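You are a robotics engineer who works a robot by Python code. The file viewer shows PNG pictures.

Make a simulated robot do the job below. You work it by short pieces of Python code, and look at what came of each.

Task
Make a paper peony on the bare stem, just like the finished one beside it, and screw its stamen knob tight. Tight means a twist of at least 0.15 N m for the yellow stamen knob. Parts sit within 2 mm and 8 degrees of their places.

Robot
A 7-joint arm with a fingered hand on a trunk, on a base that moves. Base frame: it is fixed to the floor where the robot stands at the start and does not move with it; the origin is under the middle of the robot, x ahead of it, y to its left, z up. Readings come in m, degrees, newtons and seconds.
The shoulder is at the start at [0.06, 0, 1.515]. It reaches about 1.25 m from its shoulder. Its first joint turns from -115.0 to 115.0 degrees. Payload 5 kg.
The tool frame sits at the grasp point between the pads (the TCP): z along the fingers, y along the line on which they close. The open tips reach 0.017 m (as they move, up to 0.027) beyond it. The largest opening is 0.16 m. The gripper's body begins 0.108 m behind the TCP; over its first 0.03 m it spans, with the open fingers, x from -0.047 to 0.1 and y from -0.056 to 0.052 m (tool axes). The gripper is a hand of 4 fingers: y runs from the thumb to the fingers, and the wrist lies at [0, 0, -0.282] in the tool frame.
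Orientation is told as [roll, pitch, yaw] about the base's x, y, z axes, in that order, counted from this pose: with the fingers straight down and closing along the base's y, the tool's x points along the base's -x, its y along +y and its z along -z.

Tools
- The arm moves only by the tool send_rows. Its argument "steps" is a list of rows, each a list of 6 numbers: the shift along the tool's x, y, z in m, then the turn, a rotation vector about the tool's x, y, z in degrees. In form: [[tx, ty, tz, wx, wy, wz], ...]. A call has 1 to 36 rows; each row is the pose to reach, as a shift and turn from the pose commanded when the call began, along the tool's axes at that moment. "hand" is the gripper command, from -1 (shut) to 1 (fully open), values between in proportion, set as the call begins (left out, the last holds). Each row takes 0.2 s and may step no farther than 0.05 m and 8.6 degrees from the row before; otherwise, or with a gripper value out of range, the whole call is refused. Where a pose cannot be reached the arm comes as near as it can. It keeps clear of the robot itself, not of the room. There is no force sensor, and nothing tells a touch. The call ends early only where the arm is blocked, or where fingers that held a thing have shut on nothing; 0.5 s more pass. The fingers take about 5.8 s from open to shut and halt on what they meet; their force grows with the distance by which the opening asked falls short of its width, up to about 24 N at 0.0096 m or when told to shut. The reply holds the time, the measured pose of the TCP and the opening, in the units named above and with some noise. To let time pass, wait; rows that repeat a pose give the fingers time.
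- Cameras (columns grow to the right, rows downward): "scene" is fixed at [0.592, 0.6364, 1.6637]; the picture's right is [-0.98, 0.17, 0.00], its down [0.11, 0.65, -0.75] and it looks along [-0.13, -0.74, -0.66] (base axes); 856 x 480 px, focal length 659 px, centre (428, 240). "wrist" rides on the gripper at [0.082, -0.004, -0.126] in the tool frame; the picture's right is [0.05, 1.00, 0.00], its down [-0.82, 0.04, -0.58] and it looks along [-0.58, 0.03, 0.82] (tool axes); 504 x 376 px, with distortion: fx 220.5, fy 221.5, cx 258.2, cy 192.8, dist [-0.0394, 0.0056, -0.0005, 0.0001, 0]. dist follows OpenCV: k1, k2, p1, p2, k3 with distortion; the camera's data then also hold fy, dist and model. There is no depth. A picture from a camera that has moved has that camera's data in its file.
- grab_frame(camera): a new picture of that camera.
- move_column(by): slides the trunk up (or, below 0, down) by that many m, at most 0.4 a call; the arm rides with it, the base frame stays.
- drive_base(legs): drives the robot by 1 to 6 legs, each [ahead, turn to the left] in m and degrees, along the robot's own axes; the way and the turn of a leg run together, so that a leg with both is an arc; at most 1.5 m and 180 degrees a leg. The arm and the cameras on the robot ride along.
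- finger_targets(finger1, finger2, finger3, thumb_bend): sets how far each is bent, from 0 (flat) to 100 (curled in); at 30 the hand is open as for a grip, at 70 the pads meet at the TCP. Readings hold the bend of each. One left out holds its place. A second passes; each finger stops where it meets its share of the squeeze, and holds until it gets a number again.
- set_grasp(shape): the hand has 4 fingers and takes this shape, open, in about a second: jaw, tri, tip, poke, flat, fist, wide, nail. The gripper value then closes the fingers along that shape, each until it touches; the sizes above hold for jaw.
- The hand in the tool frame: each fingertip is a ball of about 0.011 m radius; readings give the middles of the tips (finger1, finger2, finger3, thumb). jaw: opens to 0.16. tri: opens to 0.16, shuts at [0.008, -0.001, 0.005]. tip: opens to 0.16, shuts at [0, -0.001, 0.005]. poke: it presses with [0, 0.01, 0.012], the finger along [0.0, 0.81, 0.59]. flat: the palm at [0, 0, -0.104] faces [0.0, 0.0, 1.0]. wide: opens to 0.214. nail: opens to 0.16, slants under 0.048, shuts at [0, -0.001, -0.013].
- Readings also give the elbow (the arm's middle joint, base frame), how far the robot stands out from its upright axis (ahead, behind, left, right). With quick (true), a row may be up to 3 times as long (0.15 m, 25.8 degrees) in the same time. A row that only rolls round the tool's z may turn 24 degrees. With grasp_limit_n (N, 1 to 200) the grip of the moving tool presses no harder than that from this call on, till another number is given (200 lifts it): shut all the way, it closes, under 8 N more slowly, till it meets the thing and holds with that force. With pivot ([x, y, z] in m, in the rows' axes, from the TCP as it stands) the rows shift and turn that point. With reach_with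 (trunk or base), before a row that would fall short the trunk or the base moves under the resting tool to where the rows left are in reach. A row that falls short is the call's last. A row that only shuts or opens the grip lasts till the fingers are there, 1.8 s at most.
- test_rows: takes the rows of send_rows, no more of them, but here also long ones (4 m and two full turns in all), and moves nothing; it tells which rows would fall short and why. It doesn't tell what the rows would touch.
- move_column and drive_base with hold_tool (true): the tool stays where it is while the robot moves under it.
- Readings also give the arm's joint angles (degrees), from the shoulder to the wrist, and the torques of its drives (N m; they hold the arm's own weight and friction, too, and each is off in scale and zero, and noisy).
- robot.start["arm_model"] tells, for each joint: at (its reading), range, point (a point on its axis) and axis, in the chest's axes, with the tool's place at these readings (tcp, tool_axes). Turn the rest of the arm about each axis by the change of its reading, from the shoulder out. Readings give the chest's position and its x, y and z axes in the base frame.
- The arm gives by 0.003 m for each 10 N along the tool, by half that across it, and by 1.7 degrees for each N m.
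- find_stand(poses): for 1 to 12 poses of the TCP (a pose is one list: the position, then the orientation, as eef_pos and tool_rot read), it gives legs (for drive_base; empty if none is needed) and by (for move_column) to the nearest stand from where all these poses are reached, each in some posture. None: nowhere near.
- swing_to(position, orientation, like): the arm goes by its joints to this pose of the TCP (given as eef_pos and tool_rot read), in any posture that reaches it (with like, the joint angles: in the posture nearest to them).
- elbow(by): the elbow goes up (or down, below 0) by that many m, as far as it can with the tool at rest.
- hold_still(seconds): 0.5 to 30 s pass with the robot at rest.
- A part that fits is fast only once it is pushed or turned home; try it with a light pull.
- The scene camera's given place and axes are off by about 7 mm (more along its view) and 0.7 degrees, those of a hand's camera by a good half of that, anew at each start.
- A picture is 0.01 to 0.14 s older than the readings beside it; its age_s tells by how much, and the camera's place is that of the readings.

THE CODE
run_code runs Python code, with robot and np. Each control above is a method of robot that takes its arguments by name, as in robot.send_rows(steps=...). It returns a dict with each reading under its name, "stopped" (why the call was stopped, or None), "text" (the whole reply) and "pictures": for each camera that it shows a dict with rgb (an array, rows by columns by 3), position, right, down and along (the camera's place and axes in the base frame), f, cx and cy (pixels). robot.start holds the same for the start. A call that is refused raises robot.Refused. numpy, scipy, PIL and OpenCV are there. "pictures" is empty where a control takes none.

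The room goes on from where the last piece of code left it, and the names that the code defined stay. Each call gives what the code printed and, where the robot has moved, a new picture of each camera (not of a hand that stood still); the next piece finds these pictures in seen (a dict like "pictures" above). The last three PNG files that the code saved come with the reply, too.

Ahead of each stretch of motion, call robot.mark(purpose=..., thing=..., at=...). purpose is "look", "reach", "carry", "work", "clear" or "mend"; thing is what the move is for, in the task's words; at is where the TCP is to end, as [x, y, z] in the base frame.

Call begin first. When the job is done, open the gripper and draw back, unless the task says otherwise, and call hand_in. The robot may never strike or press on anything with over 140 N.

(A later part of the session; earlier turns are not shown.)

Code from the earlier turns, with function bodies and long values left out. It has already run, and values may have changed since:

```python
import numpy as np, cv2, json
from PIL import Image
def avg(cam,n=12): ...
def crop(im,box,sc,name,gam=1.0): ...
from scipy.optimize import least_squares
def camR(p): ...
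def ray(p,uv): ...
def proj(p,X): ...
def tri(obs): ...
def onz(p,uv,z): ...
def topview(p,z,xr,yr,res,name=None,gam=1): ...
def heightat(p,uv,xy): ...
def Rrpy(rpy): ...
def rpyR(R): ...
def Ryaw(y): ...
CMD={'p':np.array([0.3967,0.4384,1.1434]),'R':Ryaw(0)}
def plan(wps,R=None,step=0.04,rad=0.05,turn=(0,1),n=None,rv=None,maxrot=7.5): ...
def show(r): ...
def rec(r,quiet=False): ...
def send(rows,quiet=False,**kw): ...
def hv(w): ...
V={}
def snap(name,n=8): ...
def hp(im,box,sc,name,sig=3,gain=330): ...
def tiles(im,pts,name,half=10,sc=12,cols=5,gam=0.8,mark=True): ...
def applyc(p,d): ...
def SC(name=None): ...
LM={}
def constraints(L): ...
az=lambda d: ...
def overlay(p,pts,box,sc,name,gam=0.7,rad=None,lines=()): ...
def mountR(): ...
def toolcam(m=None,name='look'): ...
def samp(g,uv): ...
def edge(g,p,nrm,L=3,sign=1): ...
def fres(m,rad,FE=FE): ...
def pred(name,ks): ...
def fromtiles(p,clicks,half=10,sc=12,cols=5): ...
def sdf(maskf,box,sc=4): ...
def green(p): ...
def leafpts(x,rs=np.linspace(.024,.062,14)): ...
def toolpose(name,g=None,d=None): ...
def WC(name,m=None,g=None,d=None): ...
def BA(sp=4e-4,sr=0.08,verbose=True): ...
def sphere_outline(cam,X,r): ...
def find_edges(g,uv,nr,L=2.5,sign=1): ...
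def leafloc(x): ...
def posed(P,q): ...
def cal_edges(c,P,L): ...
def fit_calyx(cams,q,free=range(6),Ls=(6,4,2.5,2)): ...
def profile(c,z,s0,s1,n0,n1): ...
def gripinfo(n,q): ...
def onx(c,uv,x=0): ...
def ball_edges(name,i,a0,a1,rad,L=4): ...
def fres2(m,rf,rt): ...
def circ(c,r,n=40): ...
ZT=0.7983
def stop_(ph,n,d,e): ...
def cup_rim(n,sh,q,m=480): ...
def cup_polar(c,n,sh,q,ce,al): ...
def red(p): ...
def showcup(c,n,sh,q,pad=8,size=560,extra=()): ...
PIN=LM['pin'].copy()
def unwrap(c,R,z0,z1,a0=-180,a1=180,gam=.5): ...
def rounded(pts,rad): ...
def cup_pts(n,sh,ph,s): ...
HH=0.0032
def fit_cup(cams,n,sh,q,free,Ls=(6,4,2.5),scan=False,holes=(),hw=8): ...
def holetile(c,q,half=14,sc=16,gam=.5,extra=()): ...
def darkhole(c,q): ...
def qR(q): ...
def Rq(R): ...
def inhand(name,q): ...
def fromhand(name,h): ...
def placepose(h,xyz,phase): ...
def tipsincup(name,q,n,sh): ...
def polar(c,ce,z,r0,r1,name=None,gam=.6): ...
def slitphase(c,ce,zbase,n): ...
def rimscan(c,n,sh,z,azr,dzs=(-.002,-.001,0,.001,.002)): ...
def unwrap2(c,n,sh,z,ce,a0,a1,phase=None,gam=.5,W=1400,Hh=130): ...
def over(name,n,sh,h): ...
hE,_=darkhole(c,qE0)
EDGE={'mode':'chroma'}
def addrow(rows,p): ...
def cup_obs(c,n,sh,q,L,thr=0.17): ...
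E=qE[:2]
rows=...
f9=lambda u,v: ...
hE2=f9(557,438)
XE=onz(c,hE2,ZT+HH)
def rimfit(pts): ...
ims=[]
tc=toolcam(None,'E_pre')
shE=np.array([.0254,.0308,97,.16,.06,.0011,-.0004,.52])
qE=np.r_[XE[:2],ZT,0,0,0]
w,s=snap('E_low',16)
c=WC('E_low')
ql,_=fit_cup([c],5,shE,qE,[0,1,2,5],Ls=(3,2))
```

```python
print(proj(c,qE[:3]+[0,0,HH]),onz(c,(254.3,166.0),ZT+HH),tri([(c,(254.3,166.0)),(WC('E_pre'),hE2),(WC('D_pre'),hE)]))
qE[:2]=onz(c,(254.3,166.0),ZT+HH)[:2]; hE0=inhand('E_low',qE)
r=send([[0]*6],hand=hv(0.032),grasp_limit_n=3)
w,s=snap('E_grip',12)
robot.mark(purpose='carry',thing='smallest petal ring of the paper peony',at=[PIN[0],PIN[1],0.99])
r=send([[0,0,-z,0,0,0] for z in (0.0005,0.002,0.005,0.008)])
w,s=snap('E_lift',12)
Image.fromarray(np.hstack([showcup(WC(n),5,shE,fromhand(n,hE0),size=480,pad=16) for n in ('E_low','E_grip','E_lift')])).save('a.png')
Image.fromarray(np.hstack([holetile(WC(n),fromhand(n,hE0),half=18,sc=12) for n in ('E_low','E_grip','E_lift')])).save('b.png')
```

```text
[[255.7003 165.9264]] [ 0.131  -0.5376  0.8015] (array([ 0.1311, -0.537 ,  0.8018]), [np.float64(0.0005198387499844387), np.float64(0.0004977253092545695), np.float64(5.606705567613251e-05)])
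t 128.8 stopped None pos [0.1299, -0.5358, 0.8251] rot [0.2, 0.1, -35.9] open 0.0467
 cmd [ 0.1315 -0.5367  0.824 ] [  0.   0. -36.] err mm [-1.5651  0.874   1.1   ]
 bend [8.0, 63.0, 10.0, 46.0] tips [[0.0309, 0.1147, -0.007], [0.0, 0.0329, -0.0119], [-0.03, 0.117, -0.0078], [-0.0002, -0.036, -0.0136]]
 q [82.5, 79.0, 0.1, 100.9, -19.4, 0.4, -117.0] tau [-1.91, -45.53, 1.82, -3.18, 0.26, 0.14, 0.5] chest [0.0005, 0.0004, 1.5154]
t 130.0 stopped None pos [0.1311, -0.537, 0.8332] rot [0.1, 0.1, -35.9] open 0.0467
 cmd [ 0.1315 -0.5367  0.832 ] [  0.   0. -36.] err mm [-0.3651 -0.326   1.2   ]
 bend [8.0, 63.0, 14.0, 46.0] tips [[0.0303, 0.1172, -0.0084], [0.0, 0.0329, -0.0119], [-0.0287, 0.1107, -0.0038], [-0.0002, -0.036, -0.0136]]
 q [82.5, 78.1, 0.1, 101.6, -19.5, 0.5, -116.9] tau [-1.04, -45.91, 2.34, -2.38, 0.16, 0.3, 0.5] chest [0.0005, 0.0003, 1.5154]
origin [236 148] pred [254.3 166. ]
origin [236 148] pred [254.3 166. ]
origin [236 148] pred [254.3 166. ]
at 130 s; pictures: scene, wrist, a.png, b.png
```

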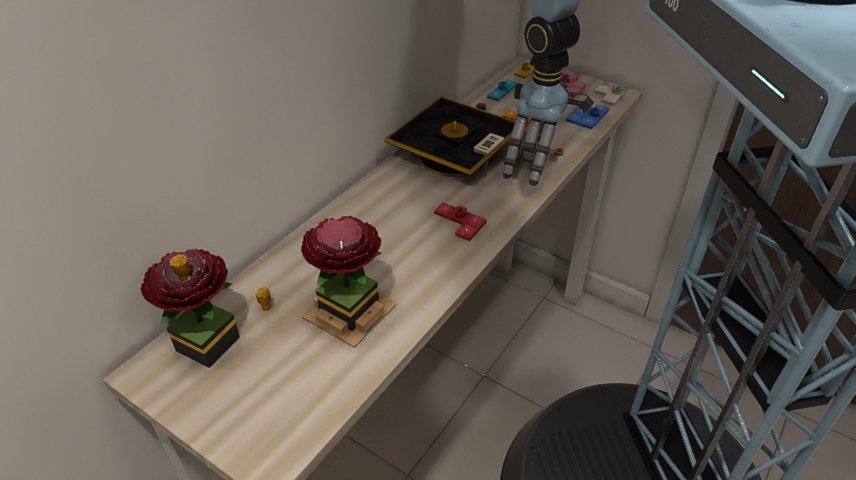

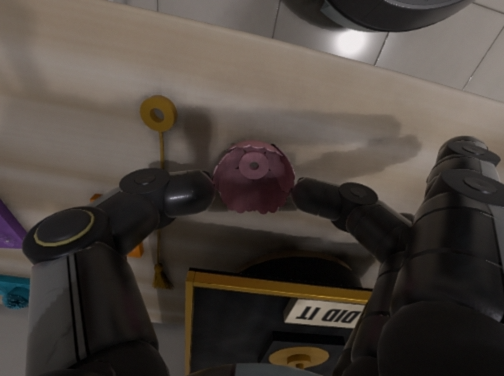

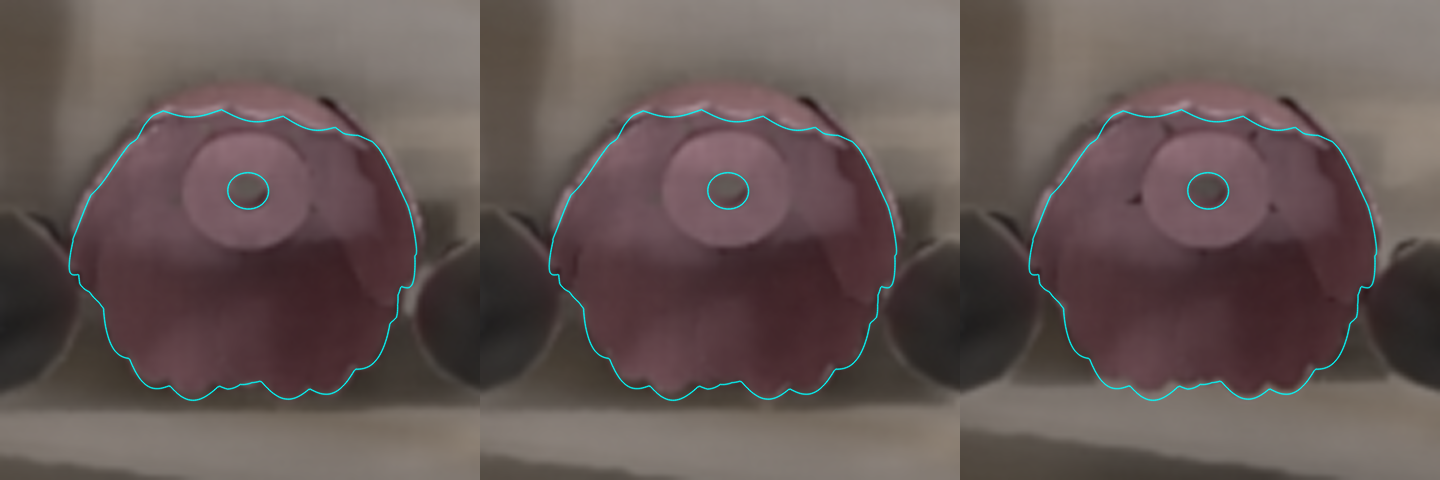

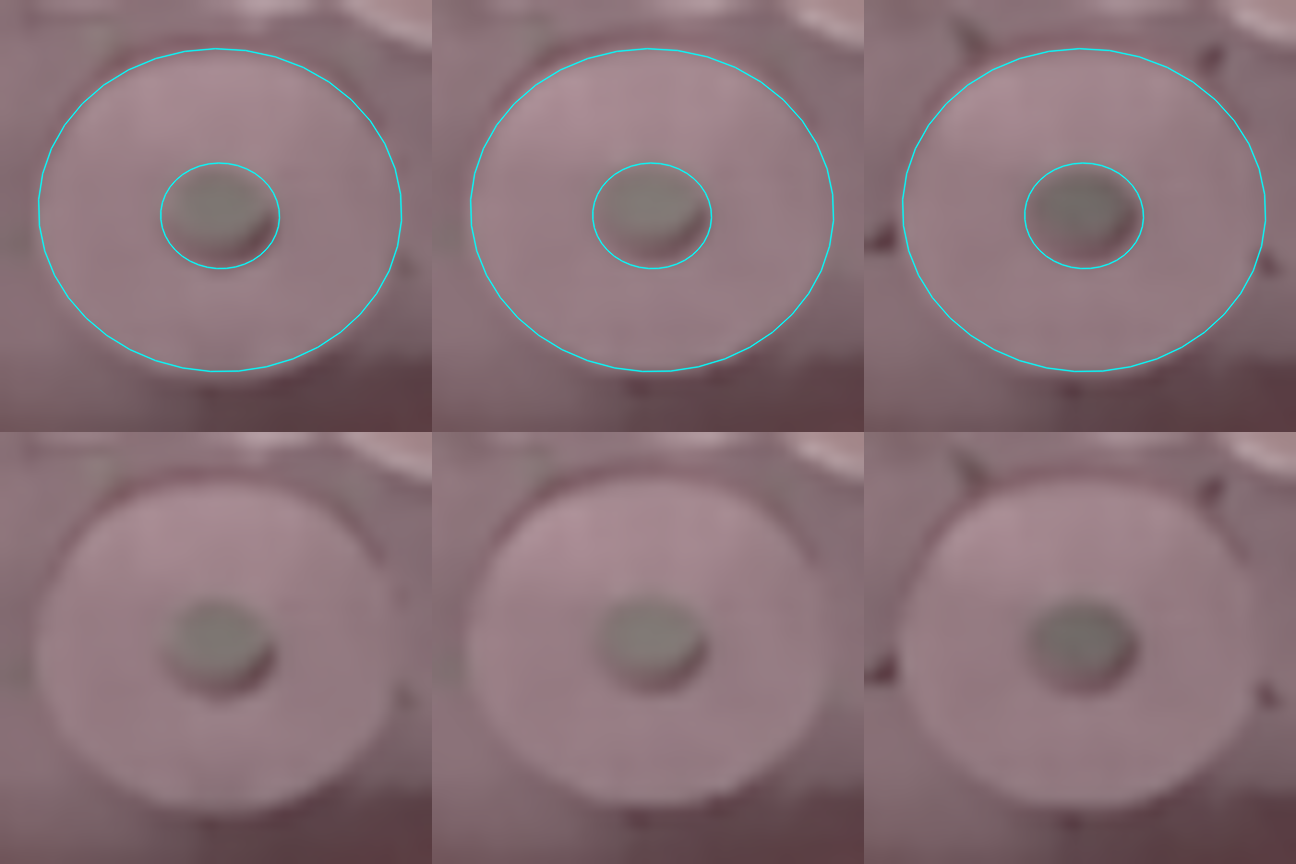

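```python
r=send(plan([CMD['p']+[0,0,.022]],n=5))
w,s=snap('E_lift2',12)
def reg(n0,n1,box):
    x0,y0,x1,y1=box; out=[]
    a,b=[np.log(V[n]['w']['rgbf'][y0:y1,x0:x1]@np.float32([.4,.5,.1])+5).astype(np.float32) for n in (n0,n1)]
    a,b=[cv2.resize(z-cv2.GaussianBlur(z,(0,0),3),None,fx=4,fy=4,interpolation=cv2.INTER_CUBIC) for z in (a,b)]
    cc,M=cv2.findTransformECC(a,b,np.eye(2,3,dtype=np.float32),cv2.MOTION_TRANSLATION); return (M[:,2]/4).round(2),round(cc,2)
for a,b in [('E_low','E_grip'),('E_grip','E_lift'),('E_lift','E_lift2')]: print(a,b,reg(a,b,(236,150,273,184)),reg(a,b,(232,142,280,156)))
```

```text
t 131.5 stopped None pos [0.1331, -0.5353, 0.8544] rot [0.2, 0.1, -35.9] open 0.0467
 cmd [ 0.1315 -0.5367  0.854 ] [  0.   0. -36.] err mm [1.6349 1.374  0.4   ]
 bend [8.0, 63.0, 14.0, 46.0] tips [[0.0303, 0.1172, -0.0084], [0.0, 0.0329, -0.0119], [-0.0287, 0.1107, -0.0038], [-0.0002, -0.036, -0.0136]]
 q [82.7, 75.6, 0.3, 103.7, -19.9, 0.9, -116.7] tau [-0.85, -46.51, 1.94, -3.05, 0.1, 0.27, 0.42] chest [0.0006, 0.0002, 1.5154]
E_low E_grip (array([-0.09, -0.37], dtype=float32), 0.97) (array([-0.03, -0.21], dtype=float32), 0.97)
E_grip E_lift (array([-0.04,  0.08], dtype=float32), 0.92) (array([ 0.01, -0.04], dtype=float32), 0.96)
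E_lift E_lift2 (array([-0.08, -0.06], dtype=float32), 0.9) (array([-0.05, -0.  ], dtype=float32), 0.97)
at 132 s; pictures: scene, wrist
```

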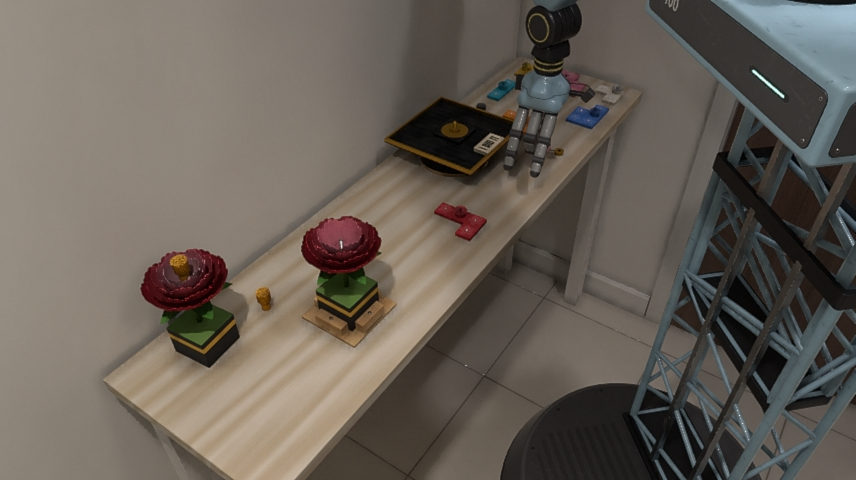

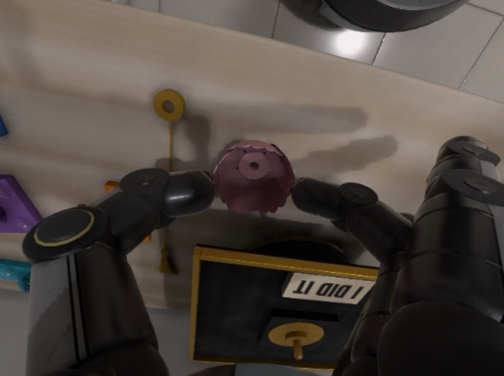

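```python
import inspect
print(CMD, hE0, shE)
pp,pR=placepose(hE0,PIN+[0,0,.003],-6.6)
print(pp,rpyR(pR))
```

```text
{'p': array([ 0.1315, -0.5367,  0.854 ]), 'R': array([[-0.809 ,  0.5878, -0.    ],
       [ 0.5878,  0.809 , -0.    ],
       [-0.    ,  0.    , -1.    ]])} (array([-0.0001, -0.001 ,  0.0257]), array([[-0.809 ,  0.5878,  0.0011],
       [ 0.5878,  0.809 , -0.0004],
       [-0.0011,  0.0004, -1.    ]])) [ 0.0254  0.0308 97.      0.16    0.06    0.0011 -0.0004  0.52  ]
[ 0.5908 -0.1612  0.9982] [  0.0072   0.0028 -42.6   ]
at 132 s; pictures: none, as the robot has not moved
```

```python
robot.mark(purpose='carry',thing='smallest petal ring',at=[float(x) for x in pp-[0,0,.011]])
rows=plan([CMD['p']+[0.01,0.012,0.14],pp+[-0.03,-0.03,0.05],pp+[0,0,0.045],pp+[0,0,.002]],pR,step=0.034,rad=[0.07,0.03,0.02],turn=(.3,.85))
rows=addrow(rows,pp)
print(len(rows)); print(CMD['p']+rows[:,:3]@CMD['R'].T)
print(robot.test_rows(steps=rows.tolist())['text'])
```

```text
31
[[ 0.132  -0.536   0.8619]
 [ 0.1328 -0.535   0.8732]
 [ 0.1339 -0.5338  0.8877]
 [ 0.1351 -0.5323  0.9052]
 [ 0.1366 -0.5305  0.9253]
 [ 0.1399 -0.5273  0.9475]
 [ 0.1483 -0.52    0.9697]
 [ 0.1633 -0.5076  0.988 ]
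 [ 0.1839 -0.4909  0.9984]
 [ 0.2072 -0.4724  1.0025]
 [ 0.2316 -0.453   1.0056]
 [ 0.2568 -0.433   1.0089]
 [ 0.2825 -0.4125  1.0122]
 [ 0.3086 -0.3917  1.0156]
 [ 0.3349 -0.3708  1.019 ]
 [ 0.3612 -0.3499  1.0224]
 [ 0.3874 -0.3291  1.0258]
 [ 0.4131 -0.3087  1.0291]
 [ 0.4382 -0.2887  1.0323]
 [ 0.4626 -0.2693  1.0355]
 [ 0.4861 -0.2506  1.0385]
 [ 0.5083 -0.2329  1.0414]
 [ 0.5293 -0.2162  1.0441]
 [ 0.5486 -0.2007  1.0463]
 [ 0.5657 -0.1858  1.0467]
 [ 0.5802 -0.1718  1.0445]
 [ 0.5894 -0.1626  1.0338]
 [ 0.5908 -0.1612  1.0195]
 [ 0.5908 -0.1612  1.0081]
 [ 0.5908 -0.1612  1.0002]
 [ 0.5908 -0.1612  0.9982]]
every row is in reach
fingertips at the last pose, as now bent (base frame): [[0.648, -0.055, 1.007], [0.614, -0.137, 1.011], [0.688, -0.1, 1.003], [0.567, -0.188, 1.013]]
at 132 s; pictures: scene, wrist
```

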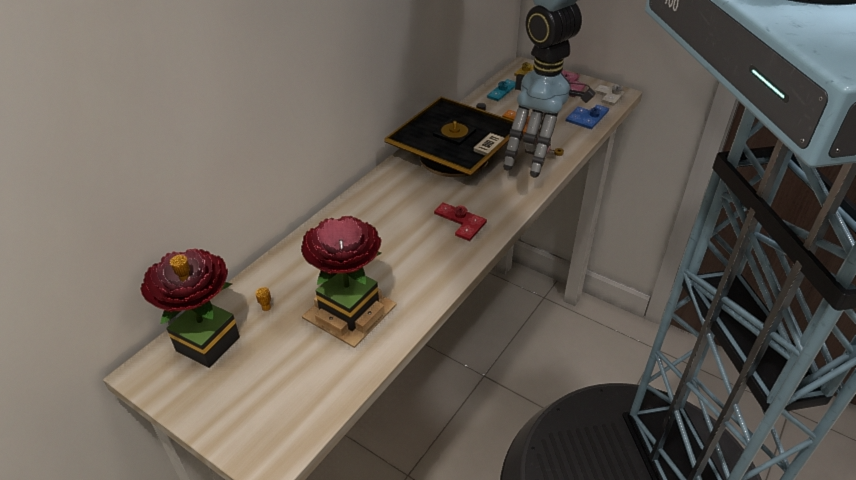

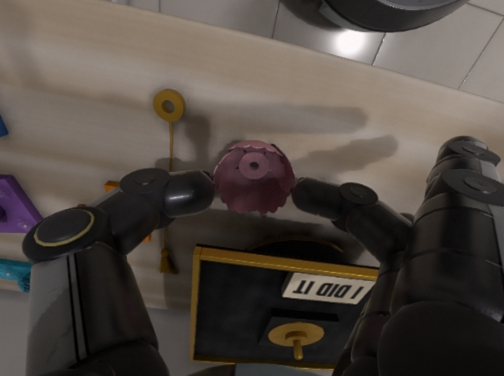

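```python
send(rows)
qo,qs,p=over('E_over',5,shE,hE0)
```

```text
t 138.1 stopped None pos [0.5916, -0.1626, 0.999] rot [-0.1, 0.1, -42.3] open 0.0467
 cmd [ 0.5908 -0.1612  0.9982] [  0.0072   0.0028 -42.6   ] err mm [ 0.7899 -1.4216  0.8427]
 bend [8.0, 63.0, 14.0, 46.0] tips [[0.0303, 0.1172, -0.0084], [0.0, 0.0329, -0.0119], [-0.0287, 0.1107, -0.0038], [-0.0002, -0.036, -0.0136]]
 q [14.7, 59.5, -2.4, 112.9, 14.4, 8.0, -77.9] tau [-0.74, -44.62, 1.19, -3.85, 0.25, 0.07, 0.46] chest [0.0007, 0.0006, 1.5158]
held [ 0.5902 -0.162   0.9725  0.      0.     -6.6   ]
fit q [ 0.5885 -0.162   0.9705  0.      0.     -6.6   ]  med 0.44 [41] []
pin [ 0.5902 -0.162   0.9695]
origin [240 152] pred [254.3 166. ]
origin [332 229] pred [340.4325 236.9432]
at 138 s; pictures: scene, wrist, a.png, b.png, c.png
```

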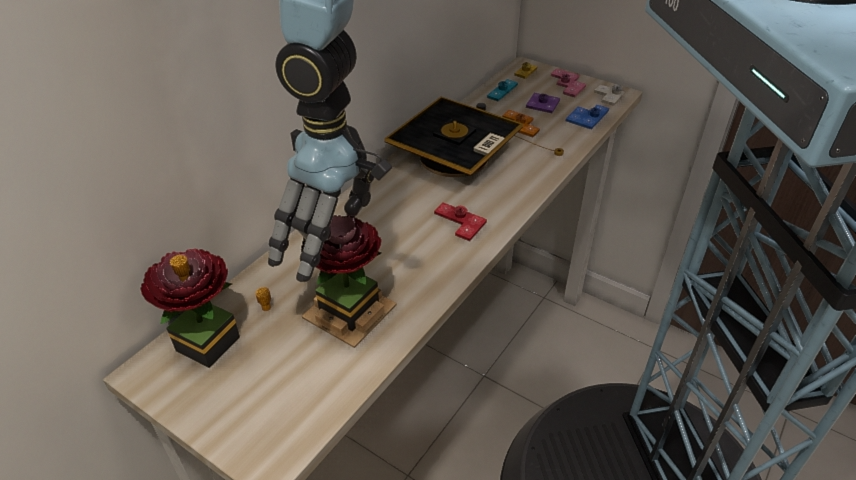

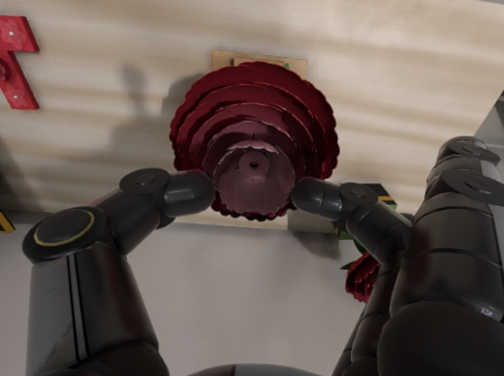

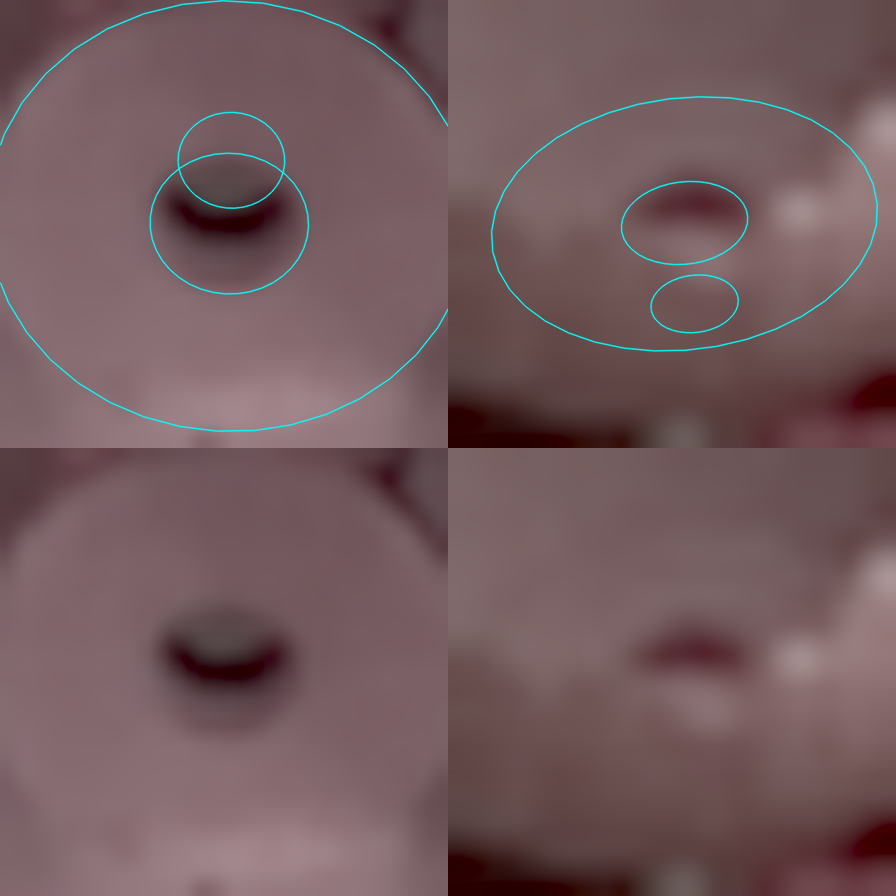

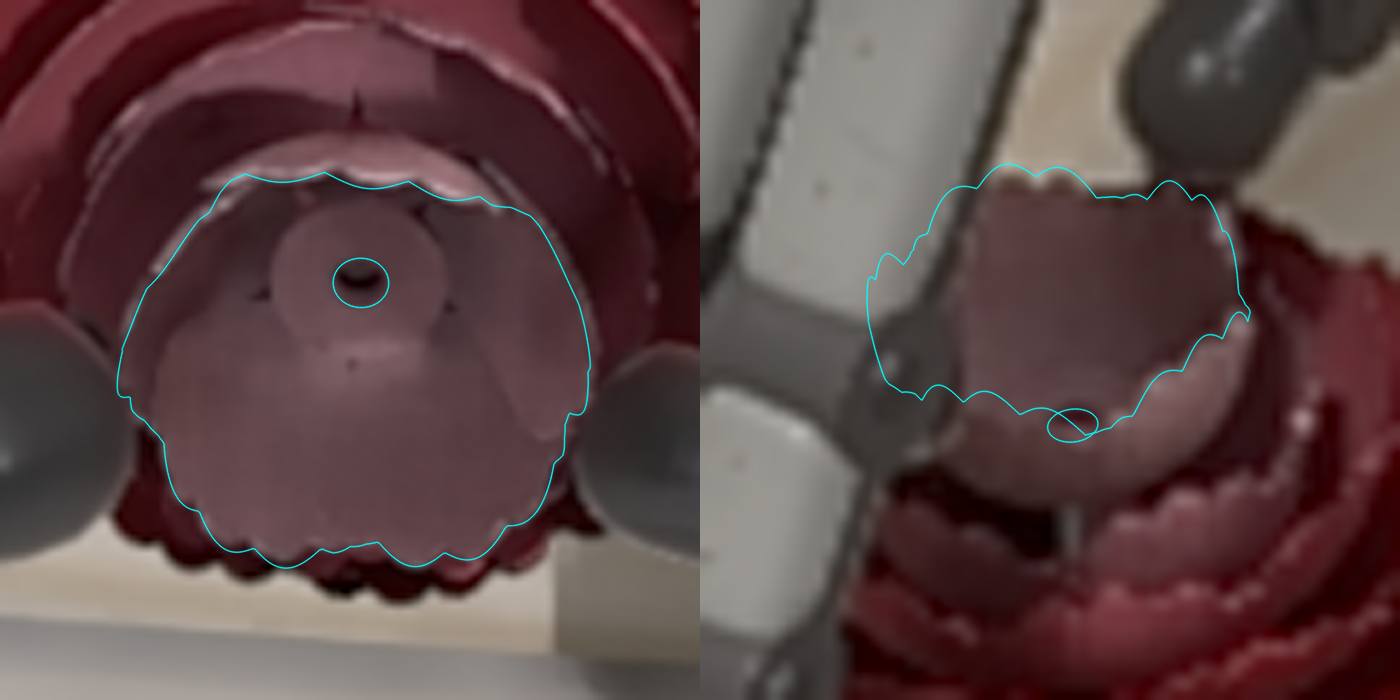

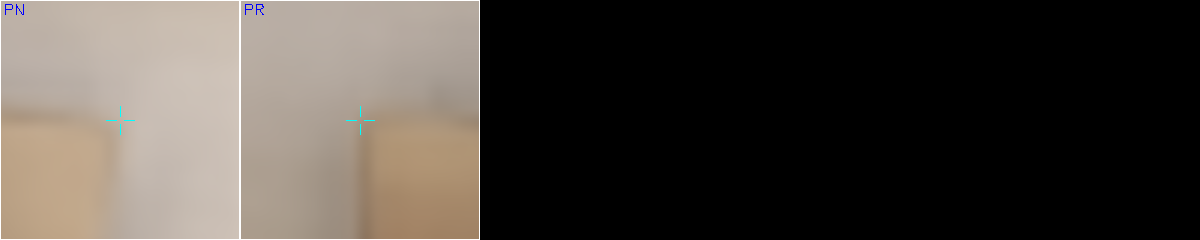

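```python
tgt=CMD['p']+[0,0,-0.0105]
rows=plan([tgt],n=5)
send(rows)
w,s=snap('E_in',12); c=WC('E_in'); cs=SC('E_in'); qo=fromhand('E_in',hE0); print(qo)
a=holetile(c,qo,extra=[circ(PIN,.0025)]); b=holetile(cs,qo,half=8,sc=28,extra=[circ(PIN,.0025)])
Image.fromarray(np.hstack([a,b])).save('a.png')
Image.fromarray(np.hstack([showcup(c,5,shE,qo,size=700,pad=20),showcup(cs,5,shE,qo,size=700,pad=14)])).save('b.png')
```

```text
t 139.4 stopped None pos [0.5907, -0.1626, 0.988] rot [-0.1, 0.0, -42.4] open 0.0467
 cmd [ 0.5908 -0.1612  0.9877] [  0.0072   0.0028 -42.6   ] err mm [-0.1101 -1.4216  0.3427]
 bend [8.0, 63.0, 14.0, 46.0] tips [[0.0303, 0.1172, -0.0084], [0.0, 0.0329, -0.0119], [-0.0287, 0.1107, -0.0038], [-0.0002, -0.036, -0.0136]]
 q [15.0, 60.6, -2.2, 112.3, 14.3, 7.4, -77.9] tau [-1.75, -43.91, 1.38, -4.58, 0.28, 0.18, 0.54] chest [0.0008, 0.0006, 1.5157]
[ 0.5902 -0.162   0.962   0.      0.     -6.6   ]
origin [240 152] pred [254.3 166. ]
origin [333 234] pred [341.0368 241.8232]
at 139 s; pictures: scene, wrist, a.png, b.png
```

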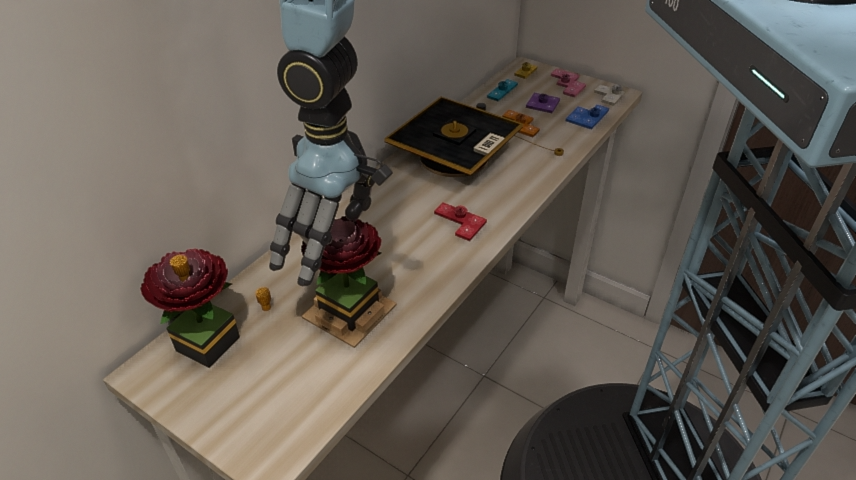

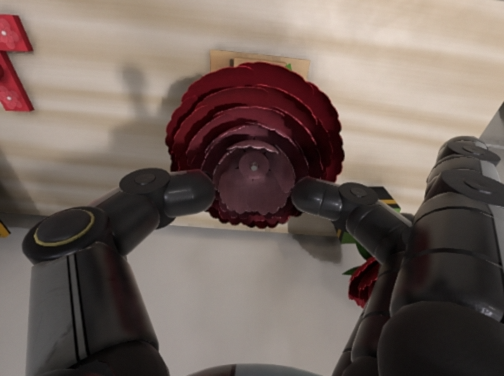

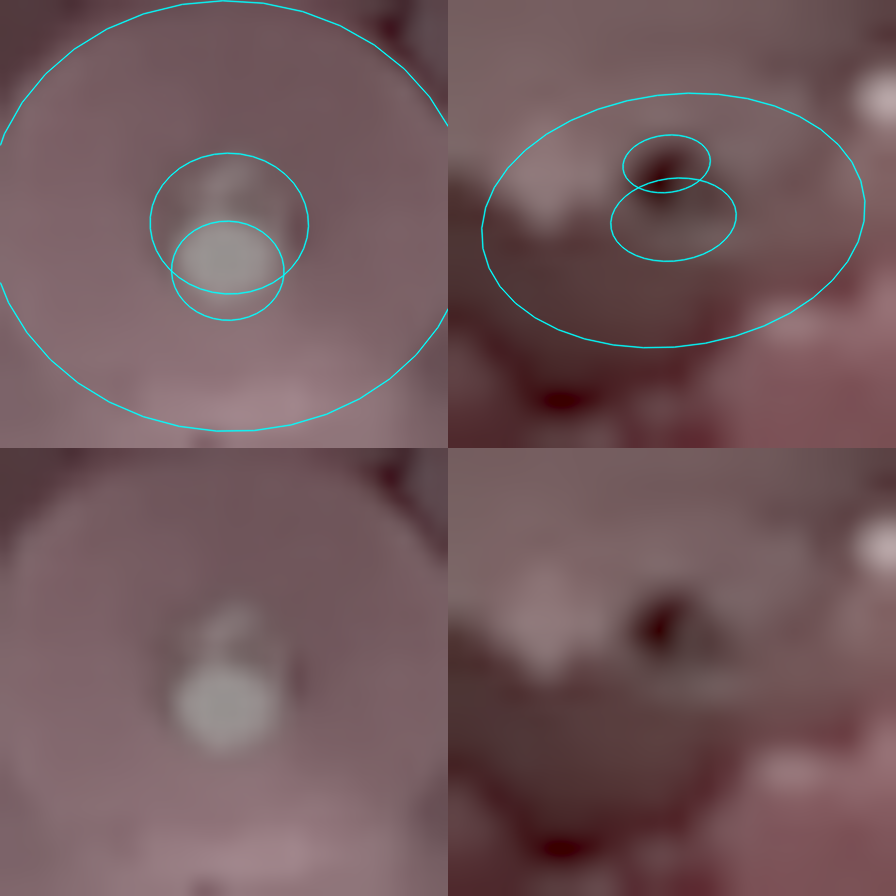

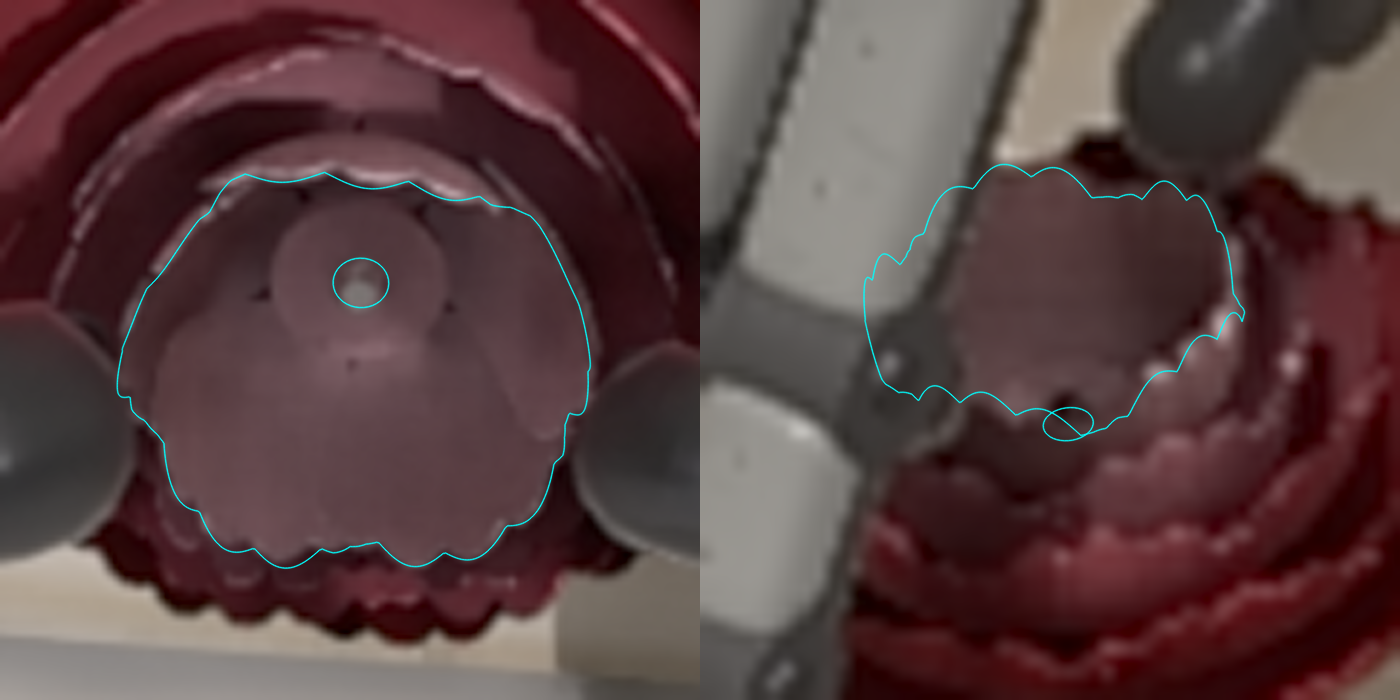

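```python
robot.mark(purpose='clear',thing='smallest petal ring',at=[float(x) for x in CMD['p']+[0,0,.0015]])
send([[0,0,-0.0005,0,0,0],[0,0,-0.001,0,0,0],[0,0,-0.0015,0,0,0]],hand=hv(0.053),grasp_limit_n=200)
w,s=snap('E_rel',12); c=WC('E_rel'); cs=SC('E_rel')
qs=np.array([PIN[0],PIN[1],0.9525,0,0,-6.6])
a=holetile(c,qs,extra=[circ(PIN,.0025)]); b=holetile(cs,qs,half=8,sc=28,extra=[circ(PIN,.0025)])
Image.fromarray(np.hstack([a,b])).save('a.png')
Image.fromarray(np.hstack([showcup(c,5,shE,qs,size=700,pad=20),showcup(cs,5,shE,qs,size=700,pad=14)])).save('b.png')
```

```text
t 141.2 stopped None pos [0.5922, -0.1623, 0.9909] rot [0.0, -0.1, -42.4] open 0.0523
 cmd [ 0.5908 -0.1612  0.9892] [  0.0072   0.0028 -42.6   ] err mm [ 1.39   -1.1214  1.7427]
 bend [7.0, 60.0, 8.0, 42.0] tips [[0.0303, 0.1172, -0.0084], [0.0, 0.0372, -0.0075], [-0.0296, 0.1167, -0.0081], [-0.0006, -0.0378, -0.0128]]
 q [15.0, 60.3, -2.1, 112.6, 14.3, 7.4, -77.9] tau [-0.56, -40.79, 1.64, -3.42, 0.06, 0.22, 0.5] chest [0.0003, 0.0008, 1.5157]
origin [241 145] pred [254.5266 159.1176]
origin [334 238] pred [341.5743 246.1641]
at 141 s; pictures: scene, wrist, a.png, b.png
```

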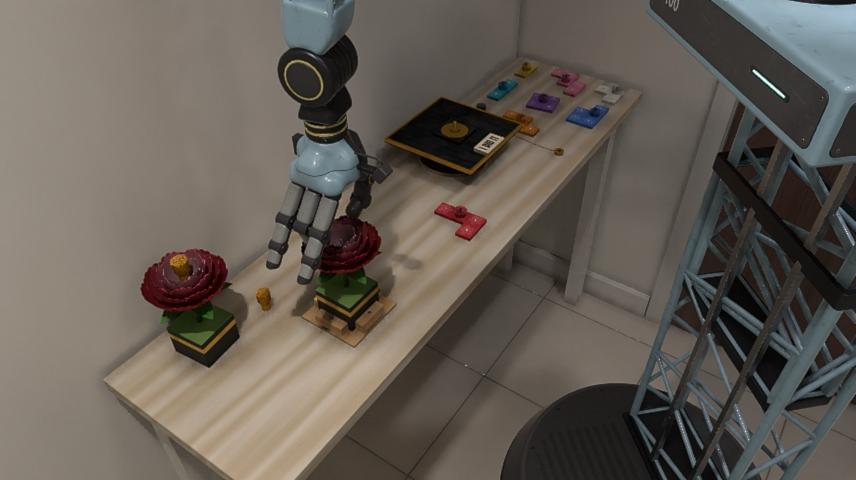

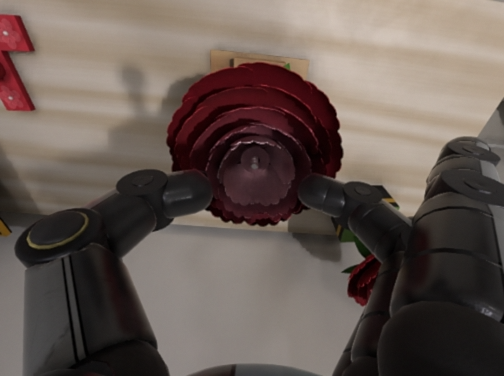

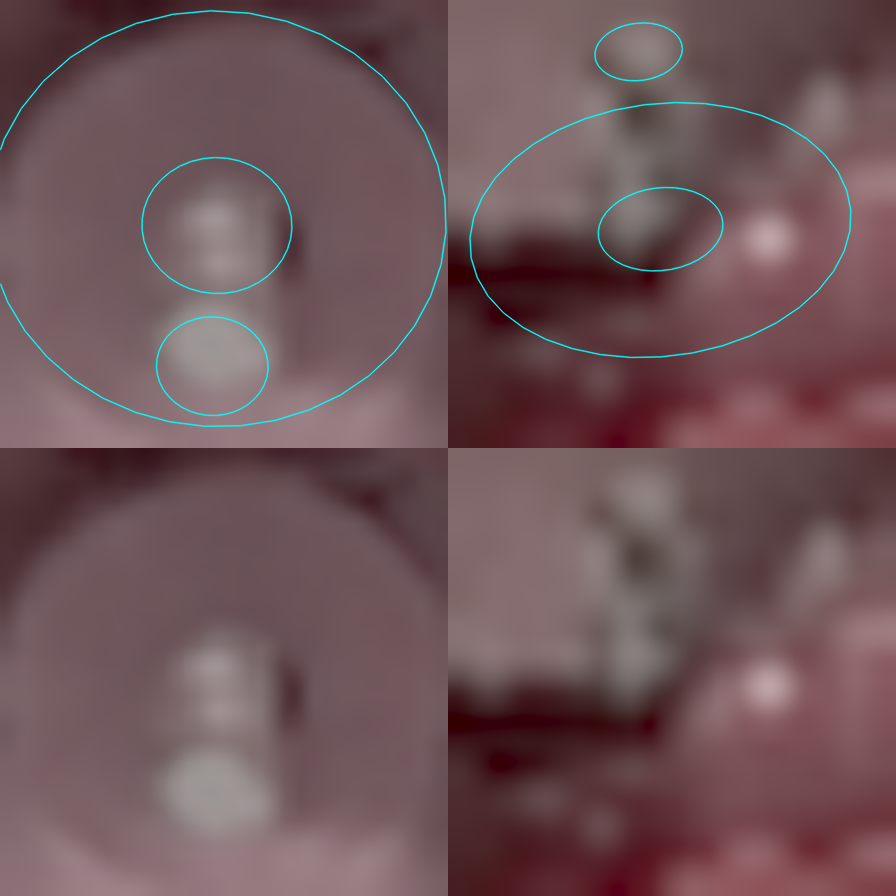

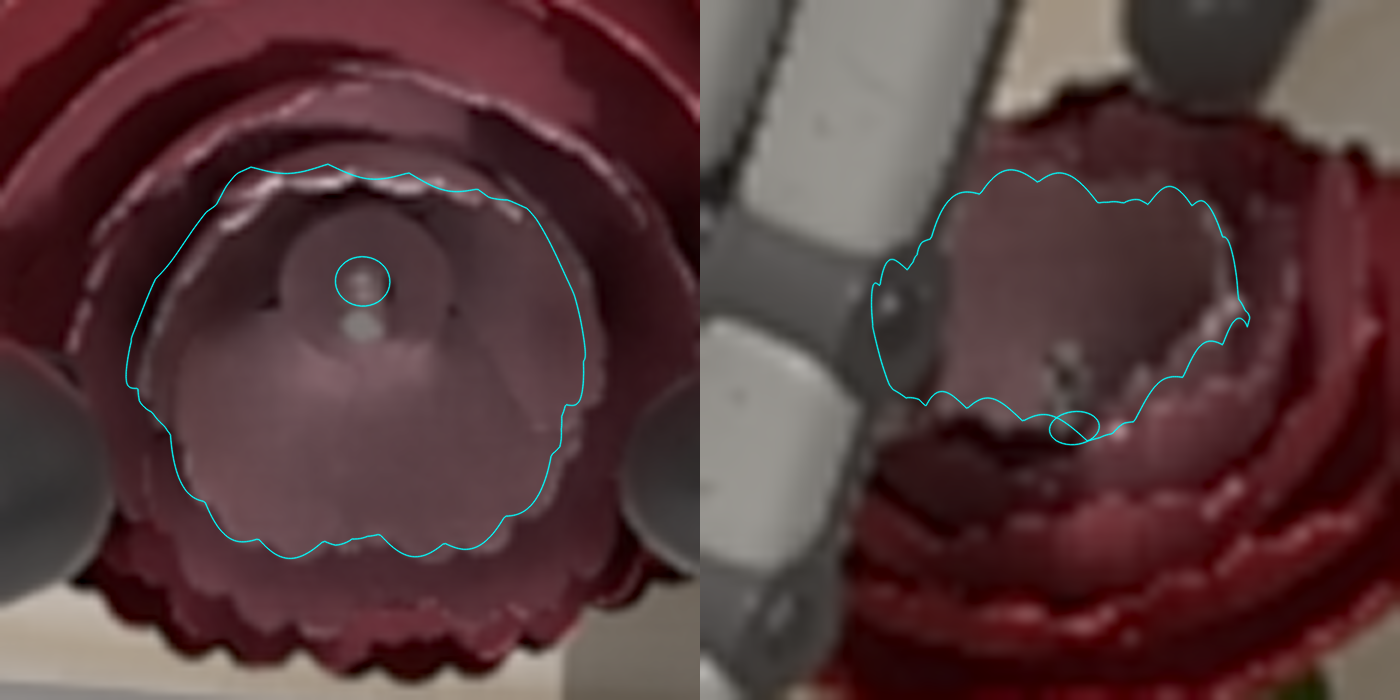

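```python
K=LM['knob']; print(K)
ims=[]
for n in V:
    try:
        c=WC(n)
    except Exception as e: continue
    u=proj(c,np.array([K,K-[0,0,.043]])); d=np.linalg.norm(K-c['position']) if 'position' in c else 0
    if 0<u[0,0]<504 and 0<u[0,1]<376: print(n,u.round(0).tolist(),d)
```

```text
[ 0.7368 -0.1957  0.8417]
look [[180.0, 98.0], [188.0, 92.0]] 0.3424348049527863
start [[16.0, 218.0], [29.0, 208.0]] 0.8665975464562498
calyx_pre [[213.0, 287.0], [218.0, 260.0]] 0.3165614219012642
calyx_low [[204.0, 333.0], [211.0, 296.0]] 0.29546783975290986
calyx_grip [[202.0, 342.0], [209.0, 304.0]] 0.29181695368364635
calyx_grip2 [[202.0, 342.0], [209.0, 304.0]] 0.29181695368364635
calyx_grip3 [[202.0, 342.0], [209.0, 303.0]] 0.29205164469633776
calyx_grip4 [[202.0, 342.0], [209.0, 303.0]] 0.29205164469633776
calyx_lift [[207.0, 314.0], [213.0, 282.0]] 0.30345975397514785
cg5 [[212.0, 347.0], [217.0, 308.0]] 0.2907203342963946
cg6 [[211.0, 350.0], [216.0, 310.0]] 0.2902375409853157
cg7 [[212.0, 348.0], [217.0, 308.0]] 0.2911752334833658
cg8 [[212.0, 345.0], [218.0, 306.0]] 0.2920211613154069
cg9 [[212.0, 345.0], [218.0, 306.0]] 0.2920211613154069
cg10 [[212.0, 345.0], [218.0, 306.0]] 0.2920211613154069
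cg11 [[213.0, 337.0], [219.0, 300.0]] 0.29475266619845053
n1 [[213.0, 320.0], [218.0, 287.0]] 0.30209548080941945
n2 [[208.0, 351.0], [214.0, 311.0]] 0.28975161523734194
n3 [[207.0, 352.0], [214.0, 312.0]] 0.289309168491582
n4 [[210.0, 335.0], [216.0, 298.0]] 0.2949696477103538
s1 [[283.0, 234.0], [281.0, 217.0]] 0.3848285517535855
s2 [[302.0, 212.0], [298.0, 195.0]] 0.3329235789246268
s3 [[303.0, 216.0], [299.0, 198.0]] 0.3283444569067875
s4 [[307.0, 231.0], [302.0, 210.0]] 0.3069080851791821
s5 [[306.0, 230.0], [301.0, 210.0]] 0.3067189469160763
A_over [[322.0, 207.0], [318.0, 191.0]] 0.34014076874106536
A_in [[323.0, 210.0], [319.0, 194.0]] 0.33386898714534535
A_seat [[325.0, 222.0], [321.0, 204.0]] 0.3141244856069131
A_rel [[325.0, 222.0], [321.0, 204.0]] 0.3141244856069131
B_pre [[466.0, 158.0], [445.0, 145.0]] 0.4201899063804172
B_over [[343.0, 175.0], [336.0, 162.0]] 0.3468973014655356
B_in [[345.0, 178.0], [337.0, 164.0]] 0.3404929834483187
B_rel [[347.0, 182.0], [339.0, 167.0]] 0.33251978860491954
C_pre [[459.0, 111.0], [431.0, 100.0]] 0.3049737534318149
C_over [[326.0, 180.0], [319.0, 166.0]] 0.3537577343817366
C_in [[328.0, 183.0], [321.0, 169.0]] 0.34750245610557184
C_rel [[328.0, 185.0], [321.0, 170.0]] 0.3434190966391455
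D_over [[285.0, 198.0], [282.0, 184.0]] 0.3664513161637092
D_in [[286.0, 201.0], [283.0, 186.0]] 0.3605082621295238
D_rel [[286.0, 202.0], [283.0, 187.0]] 0.3579380283914571
E_over [[300.0, 201.0], [296.0, 186.0]] 0.3533685175550932
E_in [[301.0, 205.0], [297.0, 189.0]] 0.34523706024774137
E_rel [[300.0, 204.0], [297.0, 189.0]] 0.3463908947330092
at 141 s; pictures: none, as the robot has not moved
```

```python
def rectview(c,ctr,half=(.025,.035),res=0.0001,gam=.7):
    # resample picture on a vertical plane through ctr facing the camera
    d=ctr-c['position']; d[2]=0; d/=np.linalg.norm(d); e=np.cross(d,[0,0,1.])
    a=np.arange(-half[0],half[0],res); b=np.arange(half[1],-half[1],-res)
    A,B=np.meshgrid(a,b); X=ctr+A[...,None]*e+B[...,None]*np.array([0,0,1.])
    uv=proj(c,X.reshape(-1,3)).reshape(*A.shape,2)-0.5
    im=cv2.remap(c['rgbf'].astype(np.float32),uv[...,0].astype(np.float32),uv[...,1].astype(np.float32),cv2.INTER_CUBIC)
    im=np.ascontiguousarray((255*(np.clip(im,0,255)/255)**gam).astype(np.uint8))
    for k in np.arange(-0.04,0.0401,.005):
        y=int((half[1]-k)/res); x=int((half[0]+k)/res)
        cv2.line(im,(0,y),(12,y),(0,255,255),1); cv2.putText(im,'%d'%round(k*1000),(14,y+4),0,.35,(0,255,255))
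        cv2.line(im,(x,0),(x,12),(0,255,255),1)
    dd=ctr-c['position']; el=np.degrees(np.arctan2(-dd[2],np.hypot(dd[0],dd[1]))); cv2.putText(im,'el %.0f'%el,(200,30),0,.5,(0,255,255))
    return im
kc=np.array([K[0],K[1],ZT+.025])
Image.fromarray(np.hstack([rectview(c,kc) for c in [WC('n2'),WC('calyx_pre'),SC('E_rel')]])).save('a.png')
print([k for k in LM])
mk=np.array([0.8337,-0.1317,0.9937-.018])
Image.fromarray(np.hstack([rectview(c,mk) for c in [WC('look'),SC('E_rel')]]+[rectview(WC('look'),kc,half=(.025,.035))])).save('b.png')
```

```text
['PL', 'PN', 'PR', 'TL', 'TN', 'TR', 'c0', 'c1', 'c2', 'c3', 'c4', 'ch', 'knob', 'mknob', 'Ch', 'tc1', 'pin', 's1', 's2', 'm0', 'm1', 'm2', 'PF', 'TF', 'Bh', 'Ah']
at 141 s; pictures: a.png, b.png
```

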